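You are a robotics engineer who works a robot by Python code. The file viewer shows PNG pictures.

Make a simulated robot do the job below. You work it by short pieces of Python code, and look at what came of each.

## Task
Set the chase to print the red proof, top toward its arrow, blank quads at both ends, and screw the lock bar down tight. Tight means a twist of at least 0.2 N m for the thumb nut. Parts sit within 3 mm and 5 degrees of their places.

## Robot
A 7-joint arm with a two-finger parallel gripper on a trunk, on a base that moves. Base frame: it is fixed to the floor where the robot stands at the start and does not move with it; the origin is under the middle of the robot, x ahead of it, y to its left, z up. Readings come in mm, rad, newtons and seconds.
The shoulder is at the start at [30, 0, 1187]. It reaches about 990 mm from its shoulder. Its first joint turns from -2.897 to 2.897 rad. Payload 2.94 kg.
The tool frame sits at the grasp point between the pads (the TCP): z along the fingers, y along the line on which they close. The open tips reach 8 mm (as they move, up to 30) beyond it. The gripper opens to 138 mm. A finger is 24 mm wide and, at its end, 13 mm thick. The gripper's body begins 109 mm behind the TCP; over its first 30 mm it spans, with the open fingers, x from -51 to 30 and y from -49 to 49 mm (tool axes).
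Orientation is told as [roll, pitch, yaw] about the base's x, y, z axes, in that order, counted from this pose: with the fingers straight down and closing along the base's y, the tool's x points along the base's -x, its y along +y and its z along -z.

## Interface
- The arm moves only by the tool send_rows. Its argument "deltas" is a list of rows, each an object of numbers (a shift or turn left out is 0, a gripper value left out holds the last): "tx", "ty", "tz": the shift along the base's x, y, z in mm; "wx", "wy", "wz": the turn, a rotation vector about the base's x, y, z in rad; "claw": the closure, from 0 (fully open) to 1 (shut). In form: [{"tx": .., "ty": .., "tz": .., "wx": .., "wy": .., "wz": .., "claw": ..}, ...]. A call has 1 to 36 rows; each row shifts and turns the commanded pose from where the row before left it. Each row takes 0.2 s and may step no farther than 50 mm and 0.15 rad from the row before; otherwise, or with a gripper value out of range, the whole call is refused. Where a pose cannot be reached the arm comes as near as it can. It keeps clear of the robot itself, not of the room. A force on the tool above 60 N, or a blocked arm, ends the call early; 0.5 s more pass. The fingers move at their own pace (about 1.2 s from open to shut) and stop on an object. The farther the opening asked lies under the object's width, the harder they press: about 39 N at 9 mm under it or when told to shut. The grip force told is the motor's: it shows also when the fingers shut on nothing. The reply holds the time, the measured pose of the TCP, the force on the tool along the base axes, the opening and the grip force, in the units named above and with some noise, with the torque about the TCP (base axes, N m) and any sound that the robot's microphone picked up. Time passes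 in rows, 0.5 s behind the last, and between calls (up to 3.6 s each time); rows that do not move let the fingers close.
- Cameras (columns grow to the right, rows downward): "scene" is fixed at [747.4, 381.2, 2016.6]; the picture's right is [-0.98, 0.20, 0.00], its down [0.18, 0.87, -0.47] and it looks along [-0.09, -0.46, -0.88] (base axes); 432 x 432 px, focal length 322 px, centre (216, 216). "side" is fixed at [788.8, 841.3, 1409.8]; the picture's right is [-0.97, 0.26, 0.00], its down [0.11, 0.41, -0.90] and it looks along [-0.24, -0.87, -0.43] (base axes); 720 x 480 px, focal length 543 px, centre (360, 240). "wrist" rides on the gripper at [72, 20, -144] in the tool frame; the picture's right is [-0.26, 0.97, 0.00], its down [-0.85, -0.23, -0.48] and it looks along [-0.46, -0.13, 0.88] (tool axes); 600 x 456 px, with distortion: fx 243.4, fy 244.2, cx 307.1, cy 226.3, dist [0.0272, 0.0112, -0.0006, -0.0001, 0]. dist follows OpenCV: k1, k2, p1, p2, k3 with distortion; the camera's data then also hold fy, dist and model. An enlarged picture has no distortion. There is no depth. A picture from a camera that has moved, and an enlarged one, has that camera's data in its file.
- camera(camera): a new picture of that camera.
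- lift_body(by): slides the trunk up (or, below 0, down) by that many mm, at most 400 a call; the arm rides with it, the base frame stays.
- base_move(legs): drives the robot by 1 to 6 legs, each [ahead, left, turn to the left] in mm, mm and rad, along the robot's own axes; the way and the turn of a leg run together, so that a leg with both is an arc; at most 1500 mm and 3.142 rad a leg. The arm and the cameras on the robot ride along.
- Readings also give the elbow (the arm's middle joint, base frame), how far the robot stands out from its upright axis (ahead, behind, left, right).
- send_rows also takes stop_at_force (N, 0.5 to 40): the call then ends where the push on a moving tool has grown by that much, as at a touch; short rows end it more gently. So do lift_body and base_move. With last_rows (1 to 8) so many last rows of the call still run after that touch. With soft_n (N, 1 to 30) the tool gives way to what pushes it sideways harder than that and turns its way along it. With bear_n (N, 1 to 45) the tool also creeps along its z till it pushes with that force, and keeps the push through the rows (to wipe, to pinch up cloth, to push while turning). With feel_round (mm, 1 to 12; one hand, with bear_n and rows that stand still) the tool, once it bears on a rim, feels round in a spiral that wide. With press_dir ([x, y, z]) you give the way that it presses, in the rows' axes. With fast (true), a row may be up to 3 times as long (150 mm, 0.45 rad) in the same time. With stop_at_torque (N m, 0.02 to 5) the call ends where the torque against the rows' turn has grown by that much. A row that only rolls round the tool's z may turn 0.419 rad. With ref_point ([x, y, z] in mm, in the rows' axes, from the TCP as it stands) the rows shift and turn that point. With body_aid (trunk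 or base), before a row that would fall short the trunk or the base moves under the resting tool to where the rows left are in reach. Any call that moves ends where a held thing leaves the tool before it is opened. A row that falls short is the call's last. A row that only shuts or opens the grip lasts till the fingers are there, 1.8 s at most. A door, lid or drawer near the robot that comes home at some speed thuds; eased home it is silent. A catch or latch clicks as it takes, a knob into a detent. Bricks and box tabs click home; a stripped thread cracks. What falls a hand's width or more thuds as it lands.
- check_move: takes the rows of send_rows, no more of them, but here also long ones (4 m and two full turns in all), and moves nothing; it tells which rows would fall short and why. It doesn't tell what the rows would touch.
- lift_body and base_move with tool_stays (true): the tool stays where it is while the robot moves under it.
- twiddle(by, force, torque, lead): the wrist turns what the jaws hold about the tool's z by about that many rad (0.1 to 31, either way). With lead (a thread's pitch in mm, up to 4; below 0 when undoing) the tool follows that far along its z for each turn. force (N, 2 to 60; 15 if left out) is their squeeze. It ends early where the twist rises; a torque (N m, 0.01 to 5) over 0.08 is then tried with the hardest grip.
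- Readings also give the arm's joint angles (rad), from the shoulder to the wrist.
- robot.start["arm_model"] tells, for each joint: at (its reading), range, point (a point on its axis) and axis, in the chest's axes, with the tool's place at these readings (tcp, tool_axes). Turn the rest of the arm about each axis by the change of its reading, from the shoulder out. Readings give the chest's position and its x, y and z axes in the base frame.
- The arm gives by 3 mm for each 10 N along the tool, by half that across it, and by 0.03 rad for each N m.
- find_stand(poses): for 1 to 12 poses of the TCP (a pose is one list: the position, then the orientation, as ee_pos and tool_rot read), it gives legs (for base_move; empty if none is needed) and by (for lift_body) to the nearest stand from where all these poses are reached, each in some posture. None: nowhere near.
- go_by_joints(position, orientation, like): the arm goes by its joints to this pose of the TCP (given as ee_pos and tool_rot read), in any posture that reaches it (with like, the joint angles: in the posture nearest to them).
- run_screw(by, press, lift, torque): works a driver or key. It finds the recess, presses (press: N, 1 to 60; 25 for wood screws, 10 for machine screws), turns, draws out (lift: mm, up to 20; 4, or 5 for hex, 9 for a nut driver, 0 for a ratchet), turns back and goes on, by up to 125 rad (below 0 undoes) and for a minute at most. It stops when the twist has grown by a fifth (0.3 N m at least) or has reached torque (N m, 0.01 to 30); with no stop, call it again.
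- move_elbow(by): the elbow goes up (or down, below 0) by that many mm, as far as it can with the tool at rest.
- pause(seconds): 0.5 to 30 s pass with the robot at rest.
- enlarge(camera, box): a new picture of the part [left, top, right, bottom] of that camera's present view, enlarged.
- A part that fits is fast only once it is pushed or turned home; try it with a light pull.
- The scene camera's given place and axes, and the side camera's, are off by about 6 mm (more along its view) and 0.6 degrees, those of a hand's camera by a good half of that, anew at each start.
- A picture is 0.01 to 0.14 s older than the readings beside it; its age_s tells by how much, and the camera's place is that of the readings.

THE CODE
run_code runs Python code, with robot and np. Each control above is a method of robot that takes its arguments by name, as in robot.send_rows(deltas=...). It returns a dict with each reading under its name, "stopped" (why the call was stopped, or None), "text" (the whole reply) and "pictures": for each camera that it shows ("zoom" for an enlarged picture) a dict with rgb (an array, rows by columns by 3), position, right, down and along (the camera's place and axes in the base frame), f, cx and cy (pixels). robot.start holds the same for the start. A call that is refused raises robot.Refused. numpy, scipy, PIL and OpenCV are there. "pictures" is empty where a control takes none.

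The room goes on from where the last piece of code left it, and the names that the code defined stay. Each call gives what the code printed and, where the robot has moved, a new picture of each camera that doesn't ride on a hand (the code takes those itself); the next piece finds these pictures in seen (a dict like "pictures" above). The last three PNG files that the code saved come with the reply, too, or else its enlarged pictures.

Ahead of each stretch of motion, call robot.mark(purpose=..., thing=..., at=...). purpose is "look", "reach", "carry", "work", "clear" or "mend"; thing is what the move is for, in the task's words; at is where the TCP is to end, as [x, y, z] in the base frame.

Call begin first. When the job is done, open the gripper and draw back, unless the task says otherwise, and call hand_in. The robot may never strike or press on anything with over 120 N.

Request:
begin()

```text
The code runs in /workdir/runs/start0.
time: 0.0
ee_pos: [-60.8, -433.9, 1203.5]
tool_rot: [0.0, 0.0, -0.001]
wrist_force: [-0.5, -0.6, 0.3]
moment: [0.0, -0.01, 0.03]
width: 138.2
gripper_force: 0.1
joint angles: [1.401, 0.188, -0.435, 1.667, 0.082, 1.306, -1.852]
elbow: [31.4, -99.4, 1534.5]
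trunk travel left (down, up): [-407.0, 47.0]
robot x, y, heading: [2.1, 1.8, 0.003]
stands out: [283.0, 283.0, 283.0, 526.0]
chest position: [0.9, -0.4, 1187.1]
chest axes: [[1.0, 0.0, 0.0], [0.0, 1.0, 0.0], [0.0, 0.0, 1.0]]
at 0 s; pictures: scene, side
```

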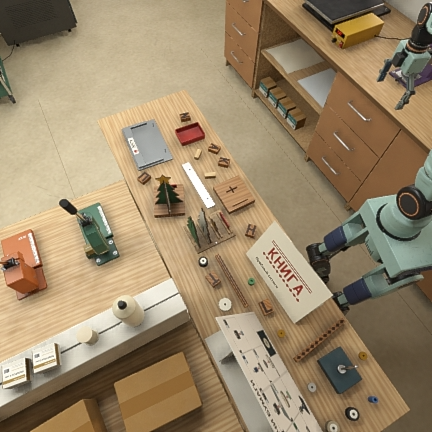

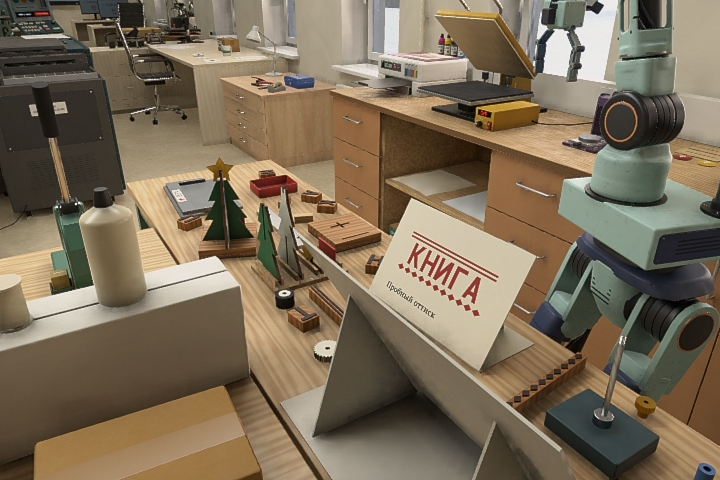

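```python
from PIL import Image
import cv2
print(robot.start.keys())
print(robot.start['text'])
print(robot.start['arm_model'])
def save(p,name):
    Image.fromarray(np.asarray(p['rgb']).astype(np.uint8)).save(name)
def zoom(cam,box,name):
    r=robot.enlarge(camera=cam,box=box)
    p=r['pictures']['zoom']
    save(p,name)
    return p
z1=zoom('scene',[100,90,280,270],'z1.png')
z2=zoom('scene',[180,220,400,432],'z2.png')
z3=zoom('side',[140,140,400,340],'z3.png')
print({k:v for k,v in z1.items() if k!='rgb'}, z1['rgb'].shape)
```

```text
dict_keys(['stopped', 'text', 'time', 'ee_pos', 'tool_rot', 'wrist_force', 'moment', 'width', 'gripper_force', 'joint angles', 'elbow', 'trunk travel left (down, up)', 'robot x, y, heading', 'stands out', 'chest position', 'chest axes', 'pictures', 'arm_model'])
time: 0.0
ee_pos: [-60.8, -433.9, 1203.5]
tool_rot: [0.0, 0.0, -0.001]
wrist_force: [-0.5, -0.6, 0.3]
moment: [0.0, -0.01, 0.03]
width: 138.2
gripper_force: 0.1
joint angles: [1.401, 0.188, -0.435, 1.667, 0.082, 1.306, -1.852]
elbow: [31.4, -99.4, 1534.5]
trunk travel left (down, up): [-407.0, 47.0]
robot x, y, heading: [2.1, 1.8, 0.003]
stands out: [283.0, 283.0, 283.0, 526.0]
chest position: [0.9, -0.4, 1187.1]
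chest axes: [[1.0, 0.0, 0.0], [0.0, 1.0, 0.0], [0.0, 0.0, 1.0]]
{'at': [1.40202, 0.1878, -0.43424, 1.66609, 0.08133, 1.30481, -1.85092], 'range': [[-2.86234, 2.86234], [-1.46608, 2.05949], [-2.56563, 2.56563], [0.03491, 2.56563], [-2.86234, 2.86234], [-2.00713, 2.00713], [-3.00197, 3.00197]], 'point': [[30.0, 0.0, -140.0], [30.0, 0.0, 0.0], [33.4, -19.9, 106.1], [32.2, -98.7, 347.9], [2.6, -211.9, 351.4], [-60.9, -432.7, 289.1], [-61.0, -432.7, 219.1]], 'axis': [[0.0, 0.0, -1.0], [0.9858, 0.168, 0.0], [0.0314, -0.184, 0.9824], [0.9637, -0.255, -0.0785], [-0.2668, -0.9275, -0.262], [0.961, -0.2764, -0.0001], [-0.0003, -0.0008, -1.0]], 'slides': [False, False, False, False, False, False, False], 'tcp': [-61.0, -432.9, 17.1], 'tool_axes': [[-1.0, -0.0001, 0.0003], [-0.0001, 1.0, -0.0008], [-0.0003, -0.0008, -1.0]]}
{'position': array([ 747.4,  381.2, 2016.6]), 'right': array([-0.9801,  0.1987,  0.    ]), 'down': array([ 0.1754,  0.8651, -0.4699]), 'along': array([-0.0934, -0.4605, -0.8827]), 'f': 772.0, 'cx': 278.4, 'cy': 302.4, 'age_s': 0.097} (432, 432, 3)
at 0 s; pictures: z1.png, z2.png, z3.png
```

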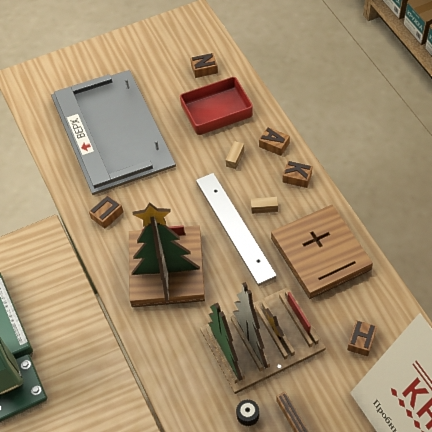

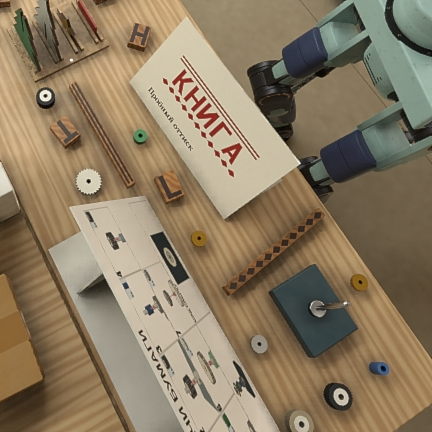

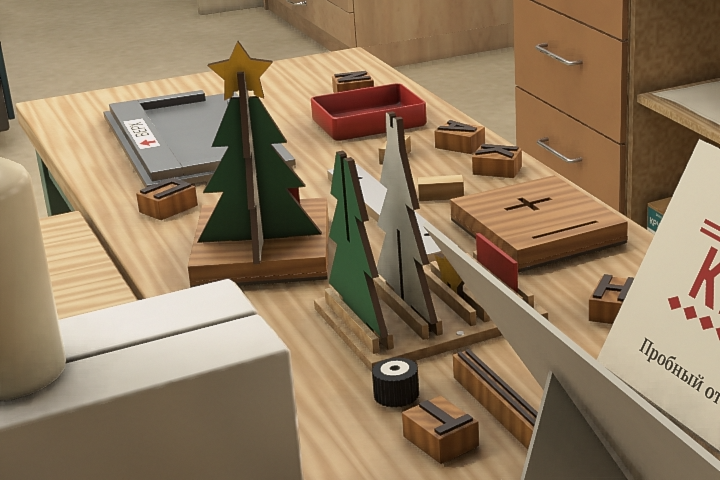

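```python
def zoomup(cam,box,name,s=2):
    r=robot.enlarge(camera=cam,box=box)
    p=r['pictures']['zoom']
    im=Image.fromarray(np.asarray(p['rgb']).astype(np.uint8))
    im=im.resize((im.width*s,im.height*s),Image.LANCZOS); im.save(name)
    return p
a=zoomup('scene',[110,108,182,180],'z1.png')
b=zoomup('scene',[168,104,240,176],'z2.png')
c=zoomup('side',[360,190,540,370],'z3.png',1)
```

```text
at 0 s; pictures: z1.png, z2.png, z3.png
```

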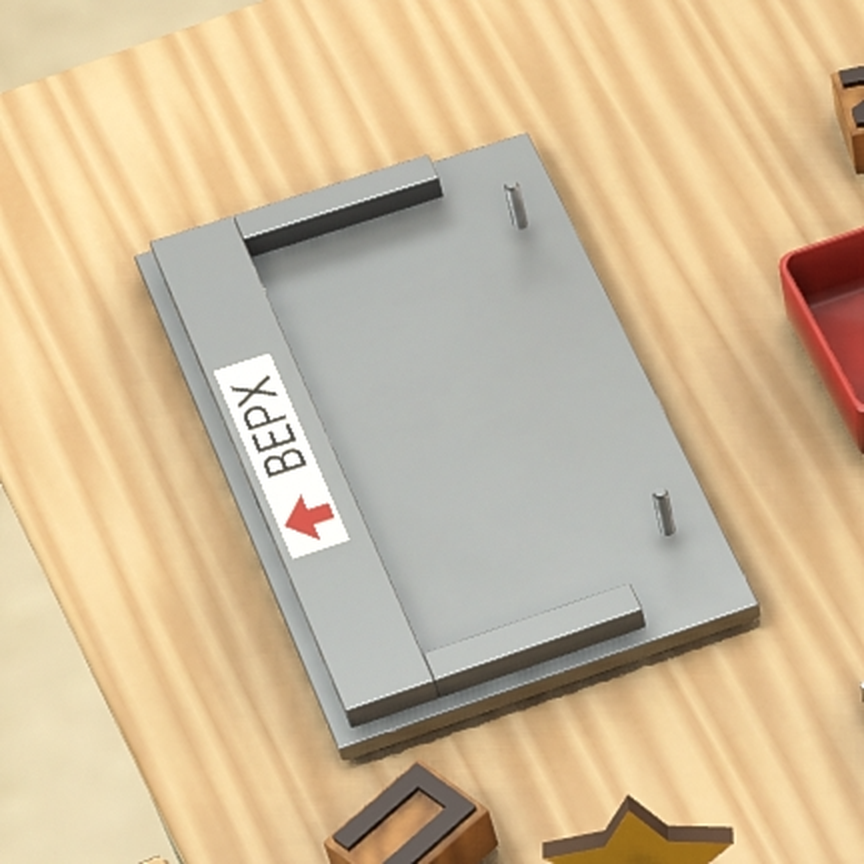

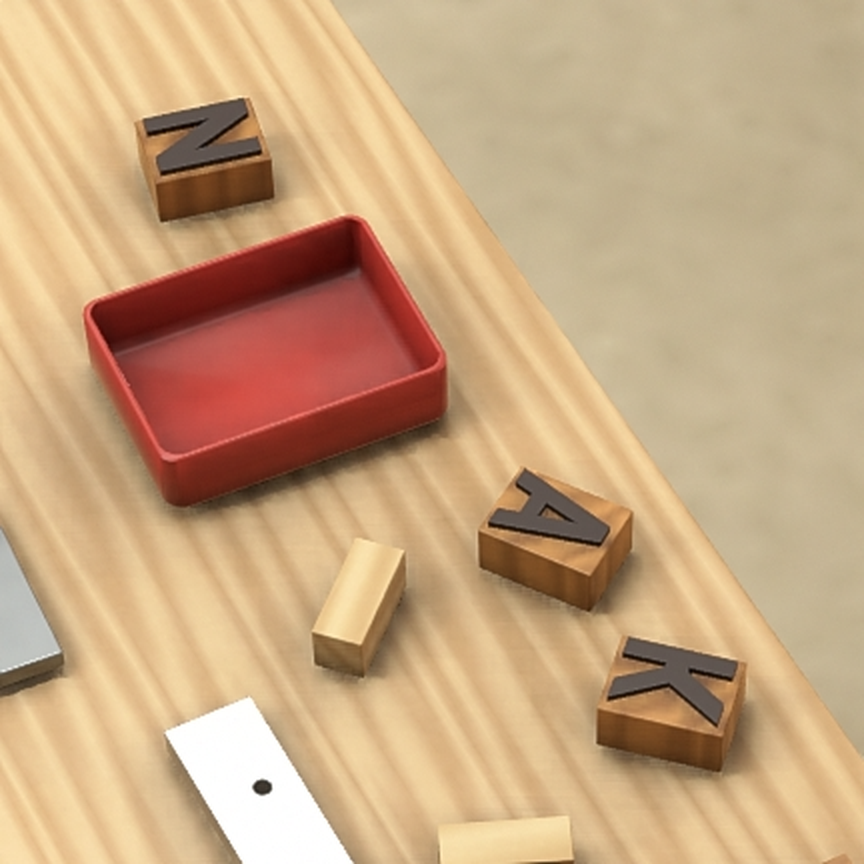

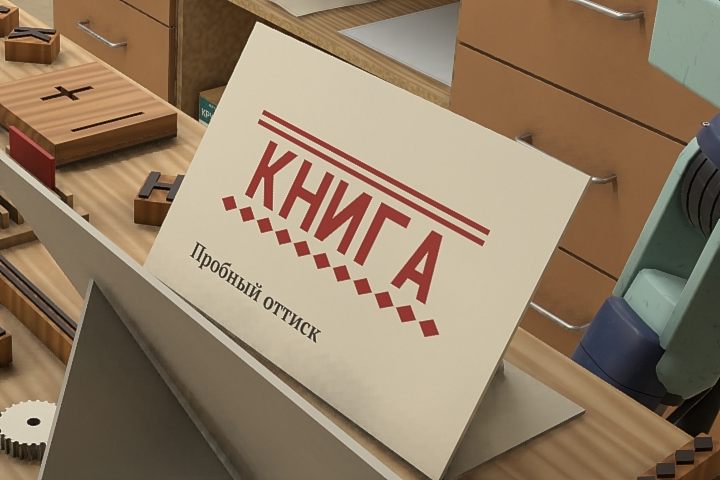

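```python
a=zoomup('scene',[190,245,262,317],'z1.png')
b=zoomup('scene',[240,285,312,357],'z2.png')
c=zoomup('scene',[285,310,375,400],'z3.png')
```

```text
at 0 s; pictures: z1.png, z2.png, z3.png
```

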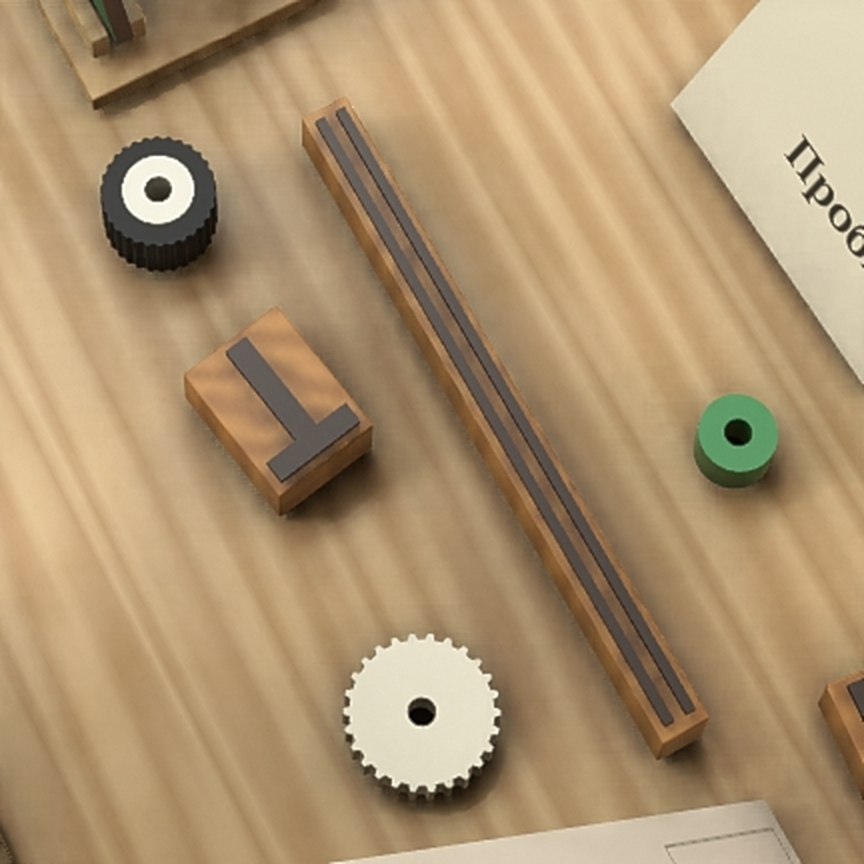

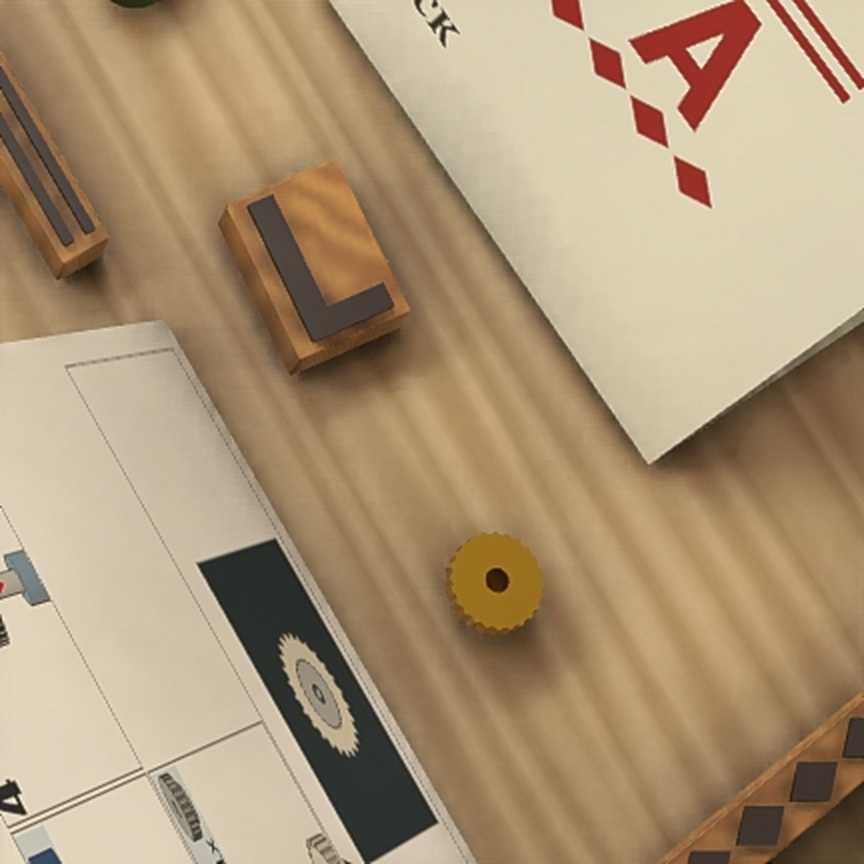

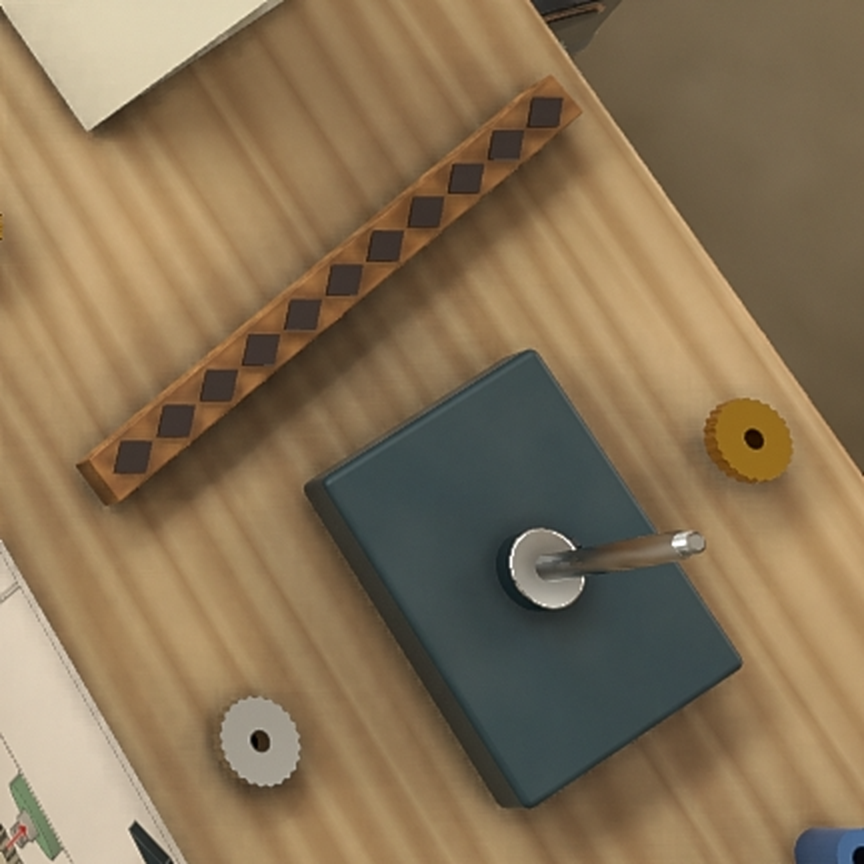

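```python
a=zoomup('scene',[300,352,380,432],'z1.png')
b=zoomup('scene',[170,150,242,222],'z2.png')
c=zoomup('scene',[200,195,272,267],'z3.png')
```

```text
at 0 s; pictures: z1.png, z2.png, z3.png
```

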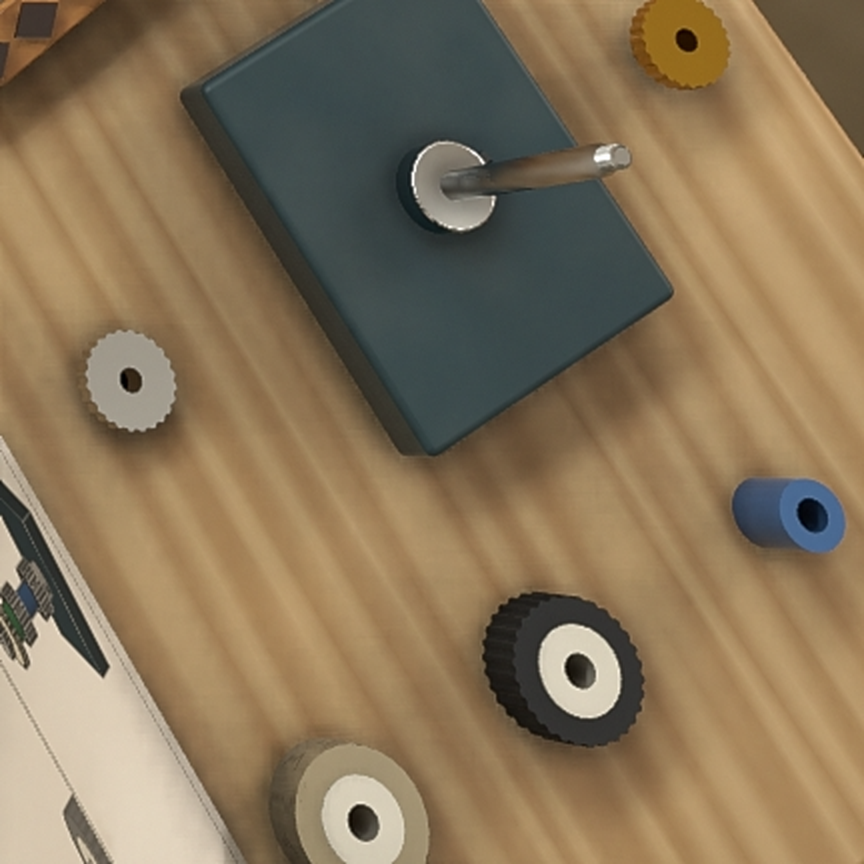

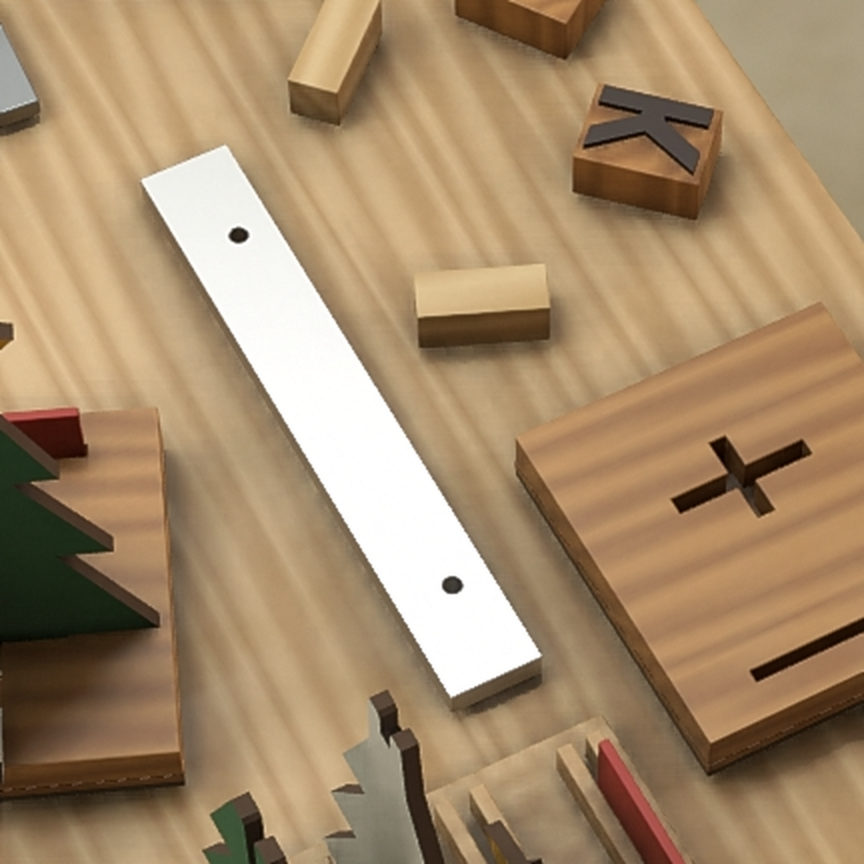

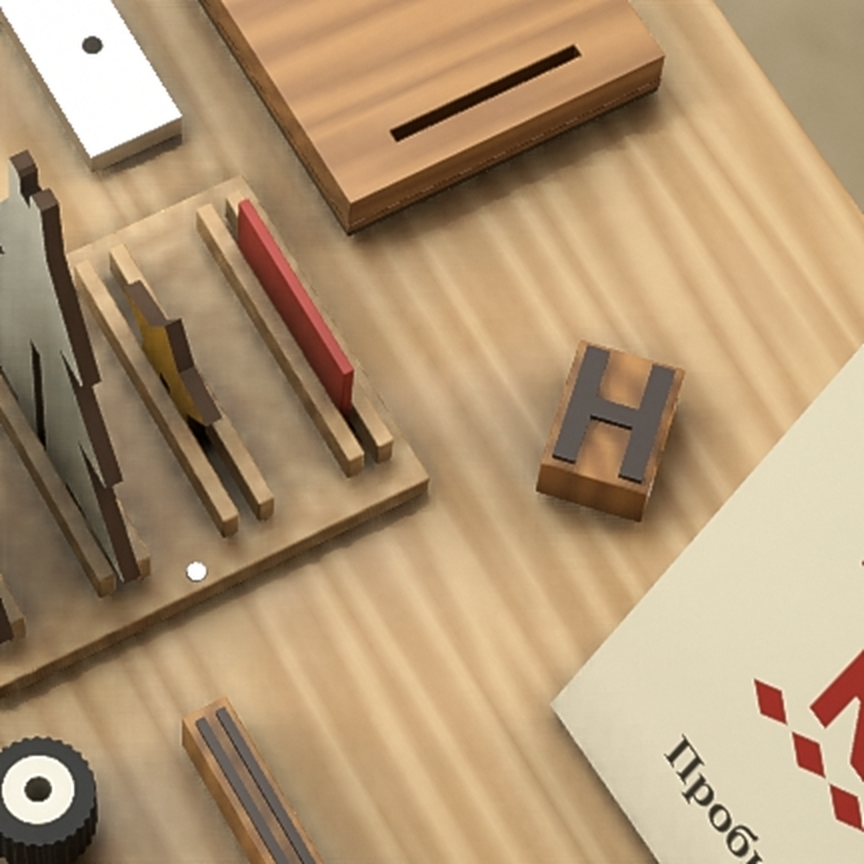

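```python
def mosaic(cam,x0,y0,nx,ny,w,h):
    rows=[]
    for j in range(ny):
        row=[]
        for i in range(nx):
            p=robot.enlarge(camera=cam,box=[x0+i*w,y0+j*h,x0+(i+1)*w,y0+(j+1)*h])['pictures']['zoom']
            if i==0 and j==0: p0=dict(p)
            row.append(np.asarray(p['rgb']).astype(np.uint8))
        rows.append(np.hstack(row))
    p0['rgb']=np.vstack(rows)
    return p0
S0=mosaic('scene',0,0,6,6,72,72)
D0=mosaic('side',0,0,6,6,120,80)
print(S0['rgb'].shape,S0['f'],S0['cx'],S0['cy'],D0['rgb'].shape,D0['f'],D0['cx'],D0['cy'])
print({k:v for k,v in D0.items() if k!='rgb'})
def crop(p,box,name,s=1,grid=None):
    im=Image.fromarray(p['rgb']).crop(box)
    im=im.resize((int(im.width*s),int(im.height*s)),Image.LANCZOS); im.save(name)
crop(S0,(1250,1800,2000,2592),'z1.png',1.3)
crop(D0,(2900,1900,4320,2880),'z2.png',0.8)
crop(D0,(900,950,2300,1600),'z3.png',0.9)
```

```text
(2592, 2592, 3) 1929.9 1296.0 1296.0 (2880, 4320, 3) 3255.5 2160.0 1440.0
{'position': array([ 788.8,  841.3, 1409.8]), 'right': array([-0.9656,  0.2599,  0.    ]), 'down': array([ 0.1108,  0.4115, -0.9046]), 'along': array([-0.2351, -0.8736, -0.4262]), 'f': 3255.5, 'cx': 2160.0, 'cy': 1440.0, 'age_s': 0.097}
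at 0 s; pictures: z1.png, z2.png, z3.png
```

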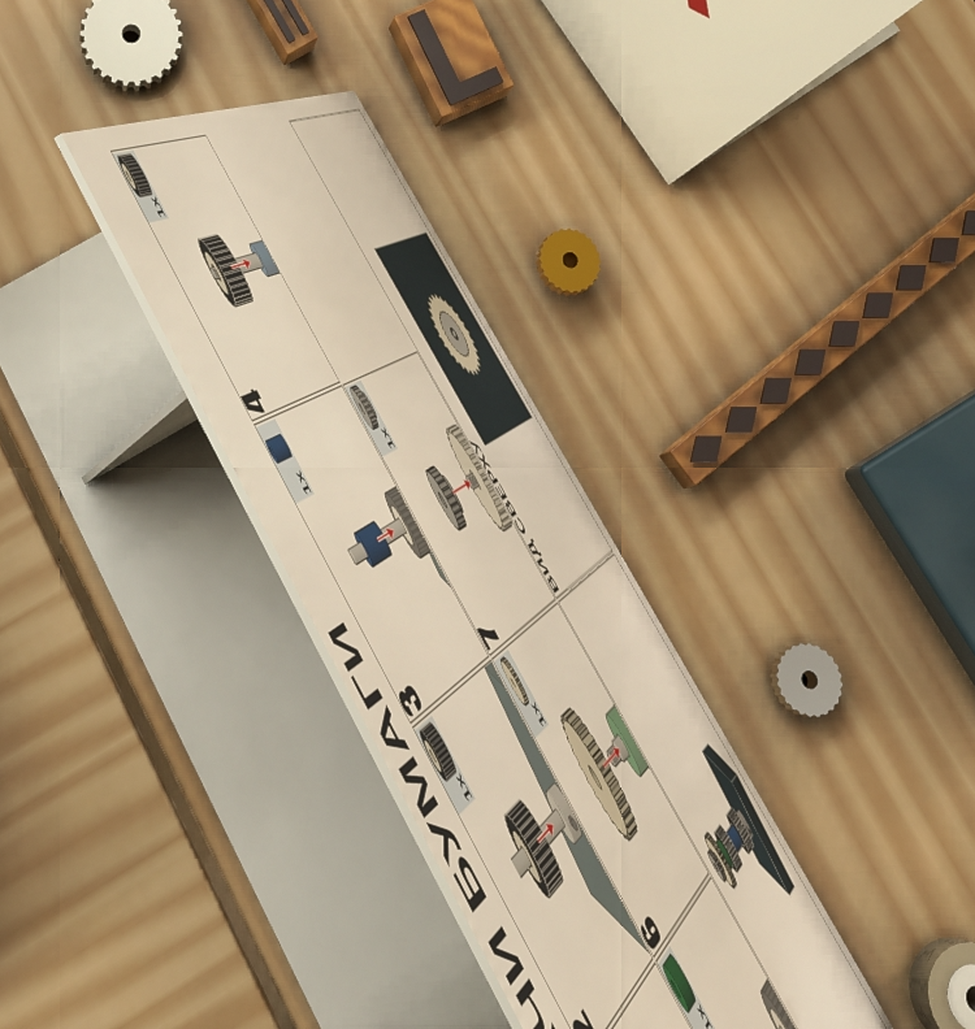

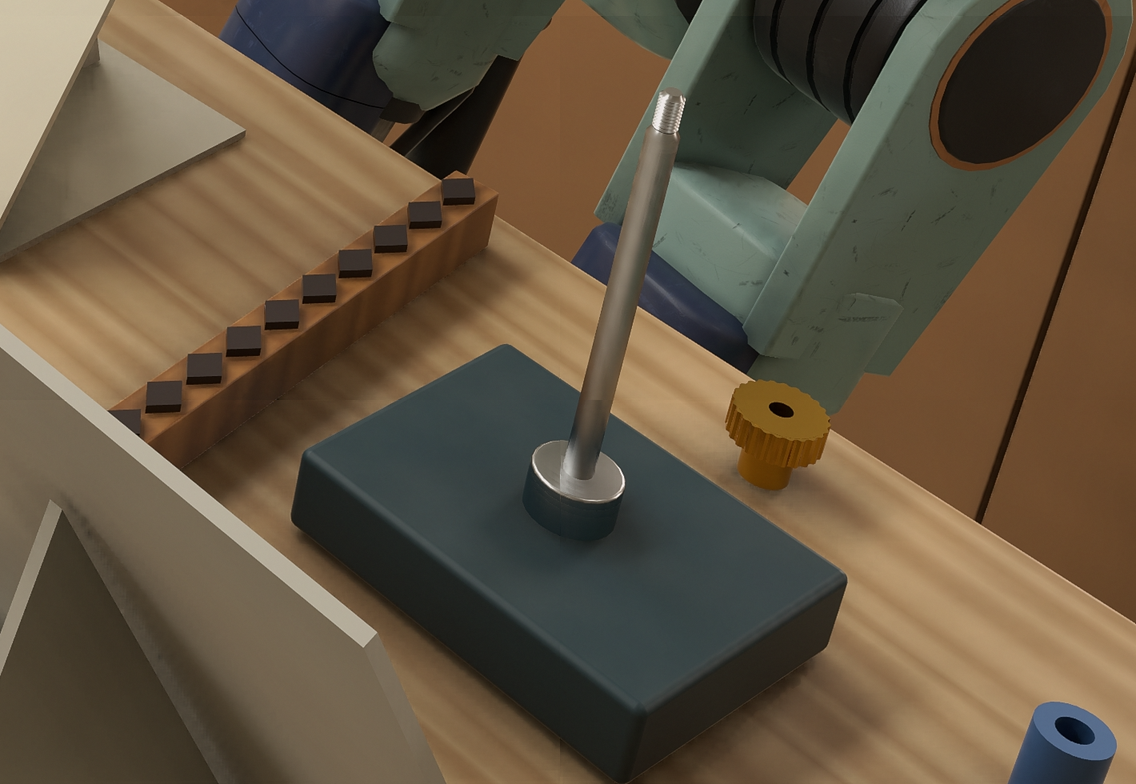

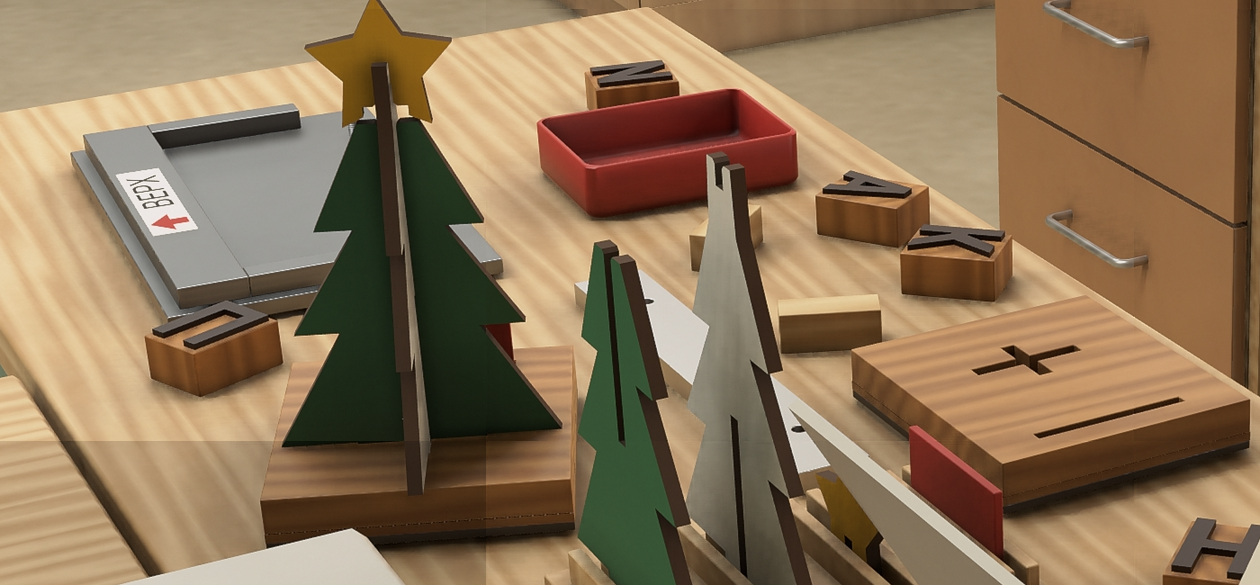

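```python
np.set_printoptions(precision=2,suppress=True,linewidth=150)
def ray(p,u,v):
    if 'dist' in p and p.get('dist') is not None:
        K=np.array([[p['f'],0,p['cx']],[0,p['fy'],p['cy']],[0,0,1.]])
        x,y=cv2.undistortPoints(np.array([[[u,v]]],float),K,np.array(p['dist'],float))[0,0]
    else:
        x=(u-p['cx'])/p['f']; y=(v-p['cy'])/p.get('fy',p['f'])
    d=np.array(p['along'])+x*np.array(p['right'])+y*np.array(p['down'])
    return np.array(p['position'],float),d/np.linalg.norm(d)
def onz(p,u,v,z):
    o,d=ray(p,u,v); return o+d*(z-o[2])/d[2]
def proj(p,X):
    X=np.asarray(X,float); q=X-np.array(p['position'])
    M=np.linalg.inv(np.array([p['right'],p['down'],p['along']]).T)
    c=q@M.T
    x=c[...,0]/c[...,2]; y=c[...,1]/c[...,2]
    if 'dist' in p and p.get('dist') is not None:
        k1,k2,p1,p2,k3=p['dist']; r2=x*x+y*y; f=1+k1*r2+k2*r2**2+k3*r2**3
        x,y=x*f+2*p1*x*y+p2*(r2+2*x*x), y*f+p1*(r2+2*y*y)+2*p2*x*y
    return np.stack([p['cx']+p['f']*x,p['cy']+p.get('fy',p['f'])*y],-1)
def tri(*obs):
    A=np.zeros((3,3));b=np.zeros(3);R=[]
    for p,u,v in obs:
        o,d=ray(p,u,v);M=np.eye(3)-np.outer(d,d);A+=M;b+=M@o;R.append((o,M))
    X=np.linalg.solve(A,b)
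    return X,[round(float(np.linalg.norm(M@(X-o))),2) for o,M in R]
def s(box0,u,v,w=72): # from 864 px zoom to mosaic
    return (S0,(box0[0]+u*w/864)*6,(box0[1]+v*w/864)*6)
def d2(u,v): return (D0,2900+u/0.8,1900+v/0.8)
def d3(u,v): return (D0,900+u/0.9,950+v/0.9)
pairs={
'nut2 top':(s((285,310),754,439,90),d2(781,409)),
'diamond1':(s((285,310),545,111,90),d2(458,186)),
'diamond9':(s((285,310),218,385,90),d2(165,393)),
'shaft top':(s((285,310),696,542,90),d2(672,94)),
'blue top':(s((300,352),813,515,80),d2(1075,730)),
'bar hole1':(s((170,150),238,235),d3(647,301)),
'bar hole2':(s((170,150),452,585),d3(797,429)),
'bar corner':(s((170,150),142,181),d3(575,284)),
'quad2 bottomR':(s((170,150),550,338),d3(882,346)),
'quad2 bottomL':(s((170,150),420,348),d3(782,353)),
'quad2 topR':(s((170,150),550,308),d3(882,315)),
'K bottom':(s((170,150),697,219),d3(996,301)),
'K top':(s((170,150),699,184),d3(997,266)),
'chase rail end':(s((110,108),430,155),d3(294,104)),
'chase headcorner':(s((110,108),151,241),d3(84,135)),
'chase headcorner2':(s((110,108),348,711),d3(178,291)),
'arrowtip':(s((110,108),285,524),d3(151,224)),
}
for k,(a,b) in pairs.items(): print(k,*tri(a,b))
```

```text
nut2 top [265.4  388.35 896.39] [0.96, 0.96]
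diamond1 [292.46 275.34 896.19] [2.23, 2.23]
diamond9 [433.34 337.64 897.26] [3.18, 3.18]
shaft top [ 352.38  409.82 1034.59] [0.93, 0.93]
blue top [285.77 508.43 906.14] [0.07, 0.07]
bar hole1 [ 685.51 -457.67  879.02] [7.51, 7.51]
bar hole2 [ 638.46 -297.61  878.52] [6.24, 6.24]
bar corner [ 716.14 -488.77  878.76] [7.28, 7.28]
quad2 bottomR [ 583.44 -397.65  869.31] [6.61, 6.61]
quad2 bottomL [ 629.66 -403.1   868.75] [6.9, 6.9]
quad2 topR [ 582.6  -400.53  883.64] [6.85, 6.85]
K bottom [ 520.06 -438.99  868.48] [6.71, 6.71]
K top [ 518.89 -441.99  885.32] [7.04, 7.04]
chase rail end [ 843.47 -769.28  889.3 ] [7.8, 7.8]
chase headcorner [ 953.22 -746.06  889.27] [8.25, 8.25]
chase headcorner2 [ 898.97 -507.76  887.39] [7.89, 7.89]
arrowtip [ 913.74 -595.83  889.91] [8.05, 8.05]
at 0 s; pictures: none, as the robot has not moved
```

```python
def ortho(p,c,half,z,res=1.0,ang=0,grid=50):
    # image: up = direction ang (default +x), right = ang-90deg
    hx,hy=(half,half) if np.isscalar(half) else half
    W=int(2*hx/res);H=int(2*hy/res)
    up=np.array([np.cos(ang),np.sin(ang)]);rt=np.array([np.sin(ang),-np.cos(ang)])
    jj,ii=np.meshgrid(np.arange(W),np.arange(H))
    XY=np.array(c[:2])+((jj-W/2)*res)[...,None]*rt+((H/2-ii)*res)[...,None]*up
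    X=np.concatenate([XY,np.full((H,W,1),z)],-1)
    uv=proj(p,X).astype(np.float32)-0.5
    im=cv2.remap(np.asarray(p['rgb']).astype(np.uint8),uv[...,0],uv[...,1],cv2.INTER_CUBIC)
    return im
im=ortho(S0,(400,-150),(1000,900),875,2.0)
for x in range(-400,1301,100):
    r=int(450-(x-400)/2); cv2.line(im,(0,r),(1000,r),(0,255,255),1); cv2.putText(im,str(x),(2,r-2),0,0.4,(255,255,255),1)
for y in range(-1100,801,100):
    c=int(500-(y+150)/2); cv2.line(im,(c,0),(c,900),(0,255,255),1); cv2.putText(im,str(y),(c+1,12),0,0.4,(255,255,255),1)
Image.fromarray(im).save('z1.png')
crop(S0,(0,0,2592,2592),'z2.png',0.45)
w=robot.camera(camera='wrist'); pw=w['pictures']['wrist']; save(pw,'z3.png'); print({k:v for k,v in pw.items() if k!='rgb'})
```

```text
{'position': array([-133.4, -413. , 1348. ]), 'right': array([ 0.26,  0.97, -0.  ]), 'down': array([ 0.85, -0.23,  0.48]), 'along': array([ 0.46, -0.12, -0.88]), 'f': 243.4, 'cx': 307.1, 'cy': 226.3, 'fy': 244.2, 'dist': array([ 0.03,  0.01, -0.  , -0.  ,  0.  ]), 'model': 'radial', 'age_s': 0.082}
at 0 s; pictures: z1.png, z2.png, z3.png
```

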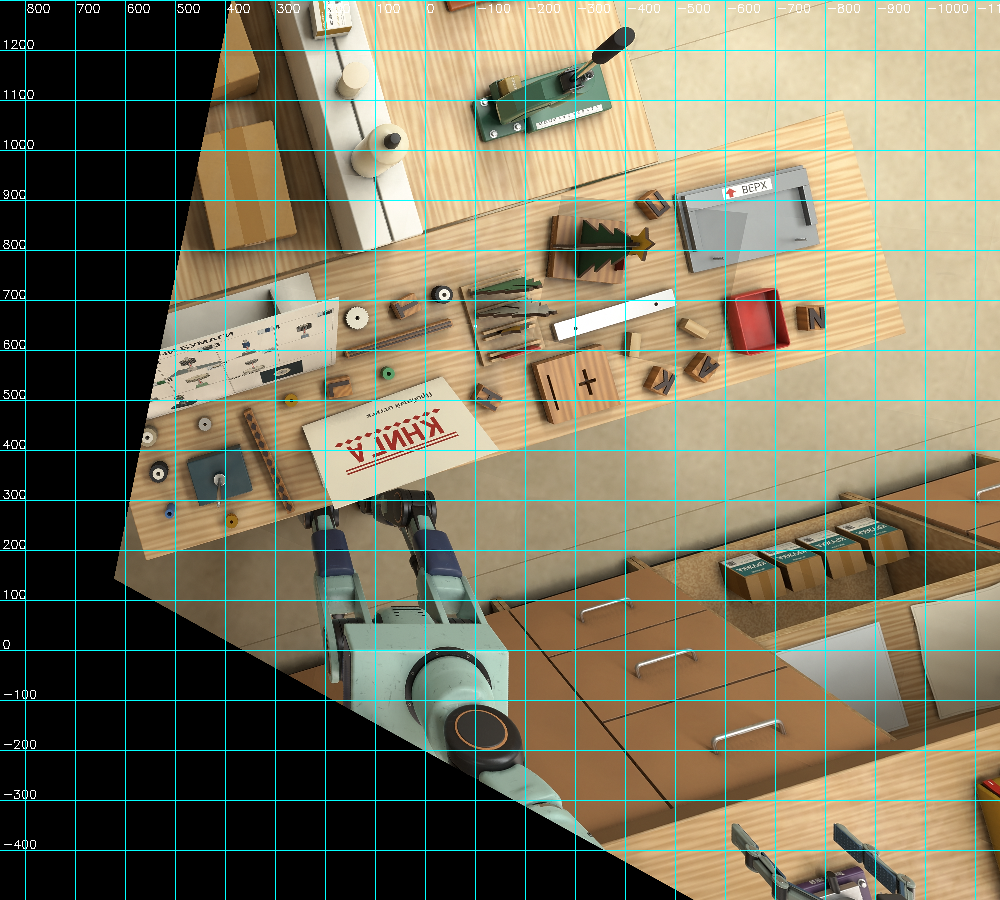

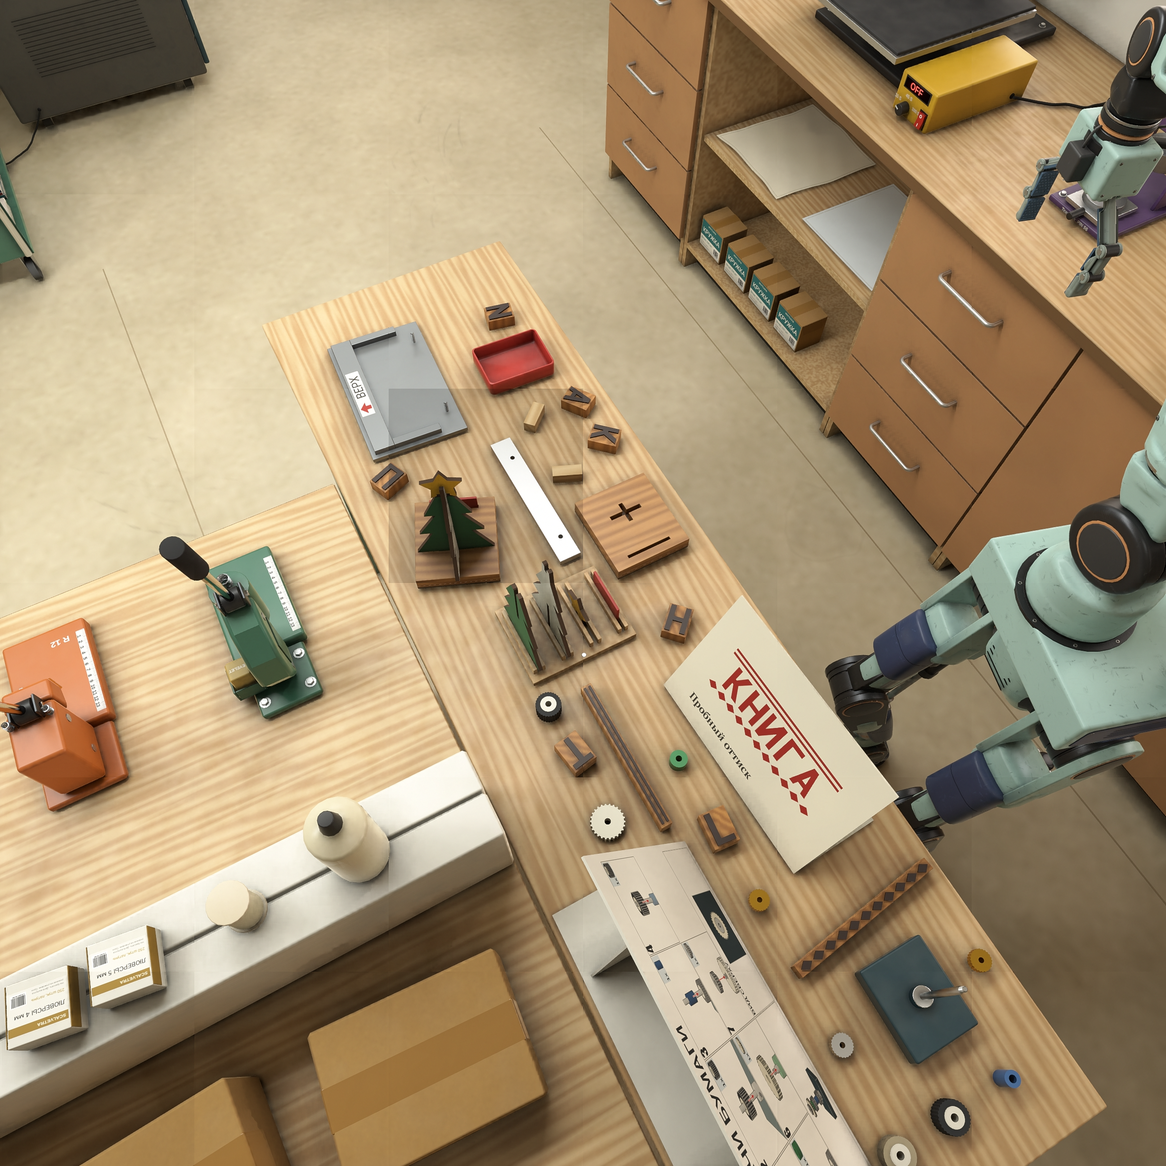

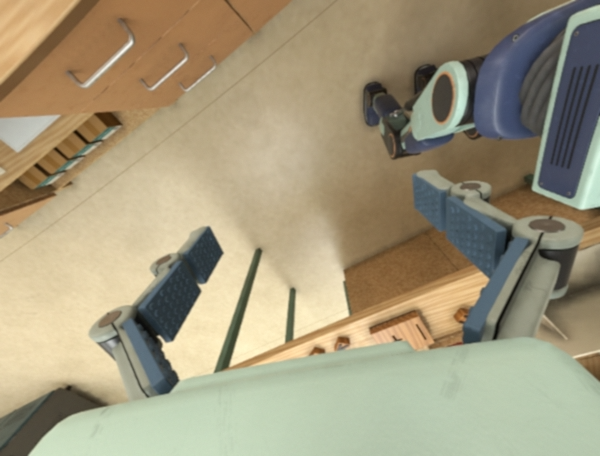

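```python
def show(p,c,half,z,name,res=0.25,ang=0,step=10):
    im=ortho(p,c,half,z,res,ang).copy()
    H,W=im.shape[:2]
    for k in range(-40,41):
        x=int(round(W/2+k*step/res)); y=int(round(H/2-k*step/res))
        if 0<=x<W: cv2.line(im,(x,0),(x,8),(255,0,0),1); cv2.putText(im,str(k*step),(x-10,20),0,0.33,(0,0,255),1)
        if 0<=y<H: cv2.line(im,(0,y),(8,y),(255,0,0),1); cv2.putText(im,str(k*step),(10,y+4),0,0.33,(0,0,255),1)
    if name: Image.fromarray(im).save(name)
    return im
A0=np.radians(16.7)
Z=lambda box: robot.enlarge(camera='scene',box=box)['pictures']['zoom']
pc=Z([110,108,182,180])
show(pc,(858,-632),(150,110),887,'z1.png',0.25,A0)
show(pc,(858,-632),(150,110),877,'z2.png',0.25,A0)
def height(p,top,bot,zb):
    B=onz(p,*bot,zb); o,d=ray(p,*top)
    t=np.dot(B[:2]-o[:2],d[:2])/np.dot(d[:2],d[:2]); return (o+t*d)[2]-zb
f=lambda b,u,v,w=72: s(b,u,v,w)[1:]
print('plate',height(S0,f((110,108),759,605),f((110,108),759,618),871))
print('rail',height(S0,f((110,108),643,610),f((110,108),644,628),877),height(S0,f((110,108),348,711),f((110,108),352,728),877))
print('stud',height(S0,f((110,108),661,494),f((110,108),668,531),877),height(S0,f((110,108),512,186),f((110,108),520,225),877))
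print('K',height(S0,f((168,104),724,733),f((168,104),722,771),870))
print('quad',height(S0,f((168,104),363,645),f((168,104),363,676),870))
print('bar',height(S0,f((170,150),541,655),f((170,150),541,675),870))
```

```text
plate 7.447311033618007
rail 10.222360452972907 9.893771170098262
stud 21.083823002238887 21.00750367116484
K 22.773922134105305
quad 18.149485708614748
bar 13.64842461482067
at 0 s; pictures: z1.png, z2.png
```

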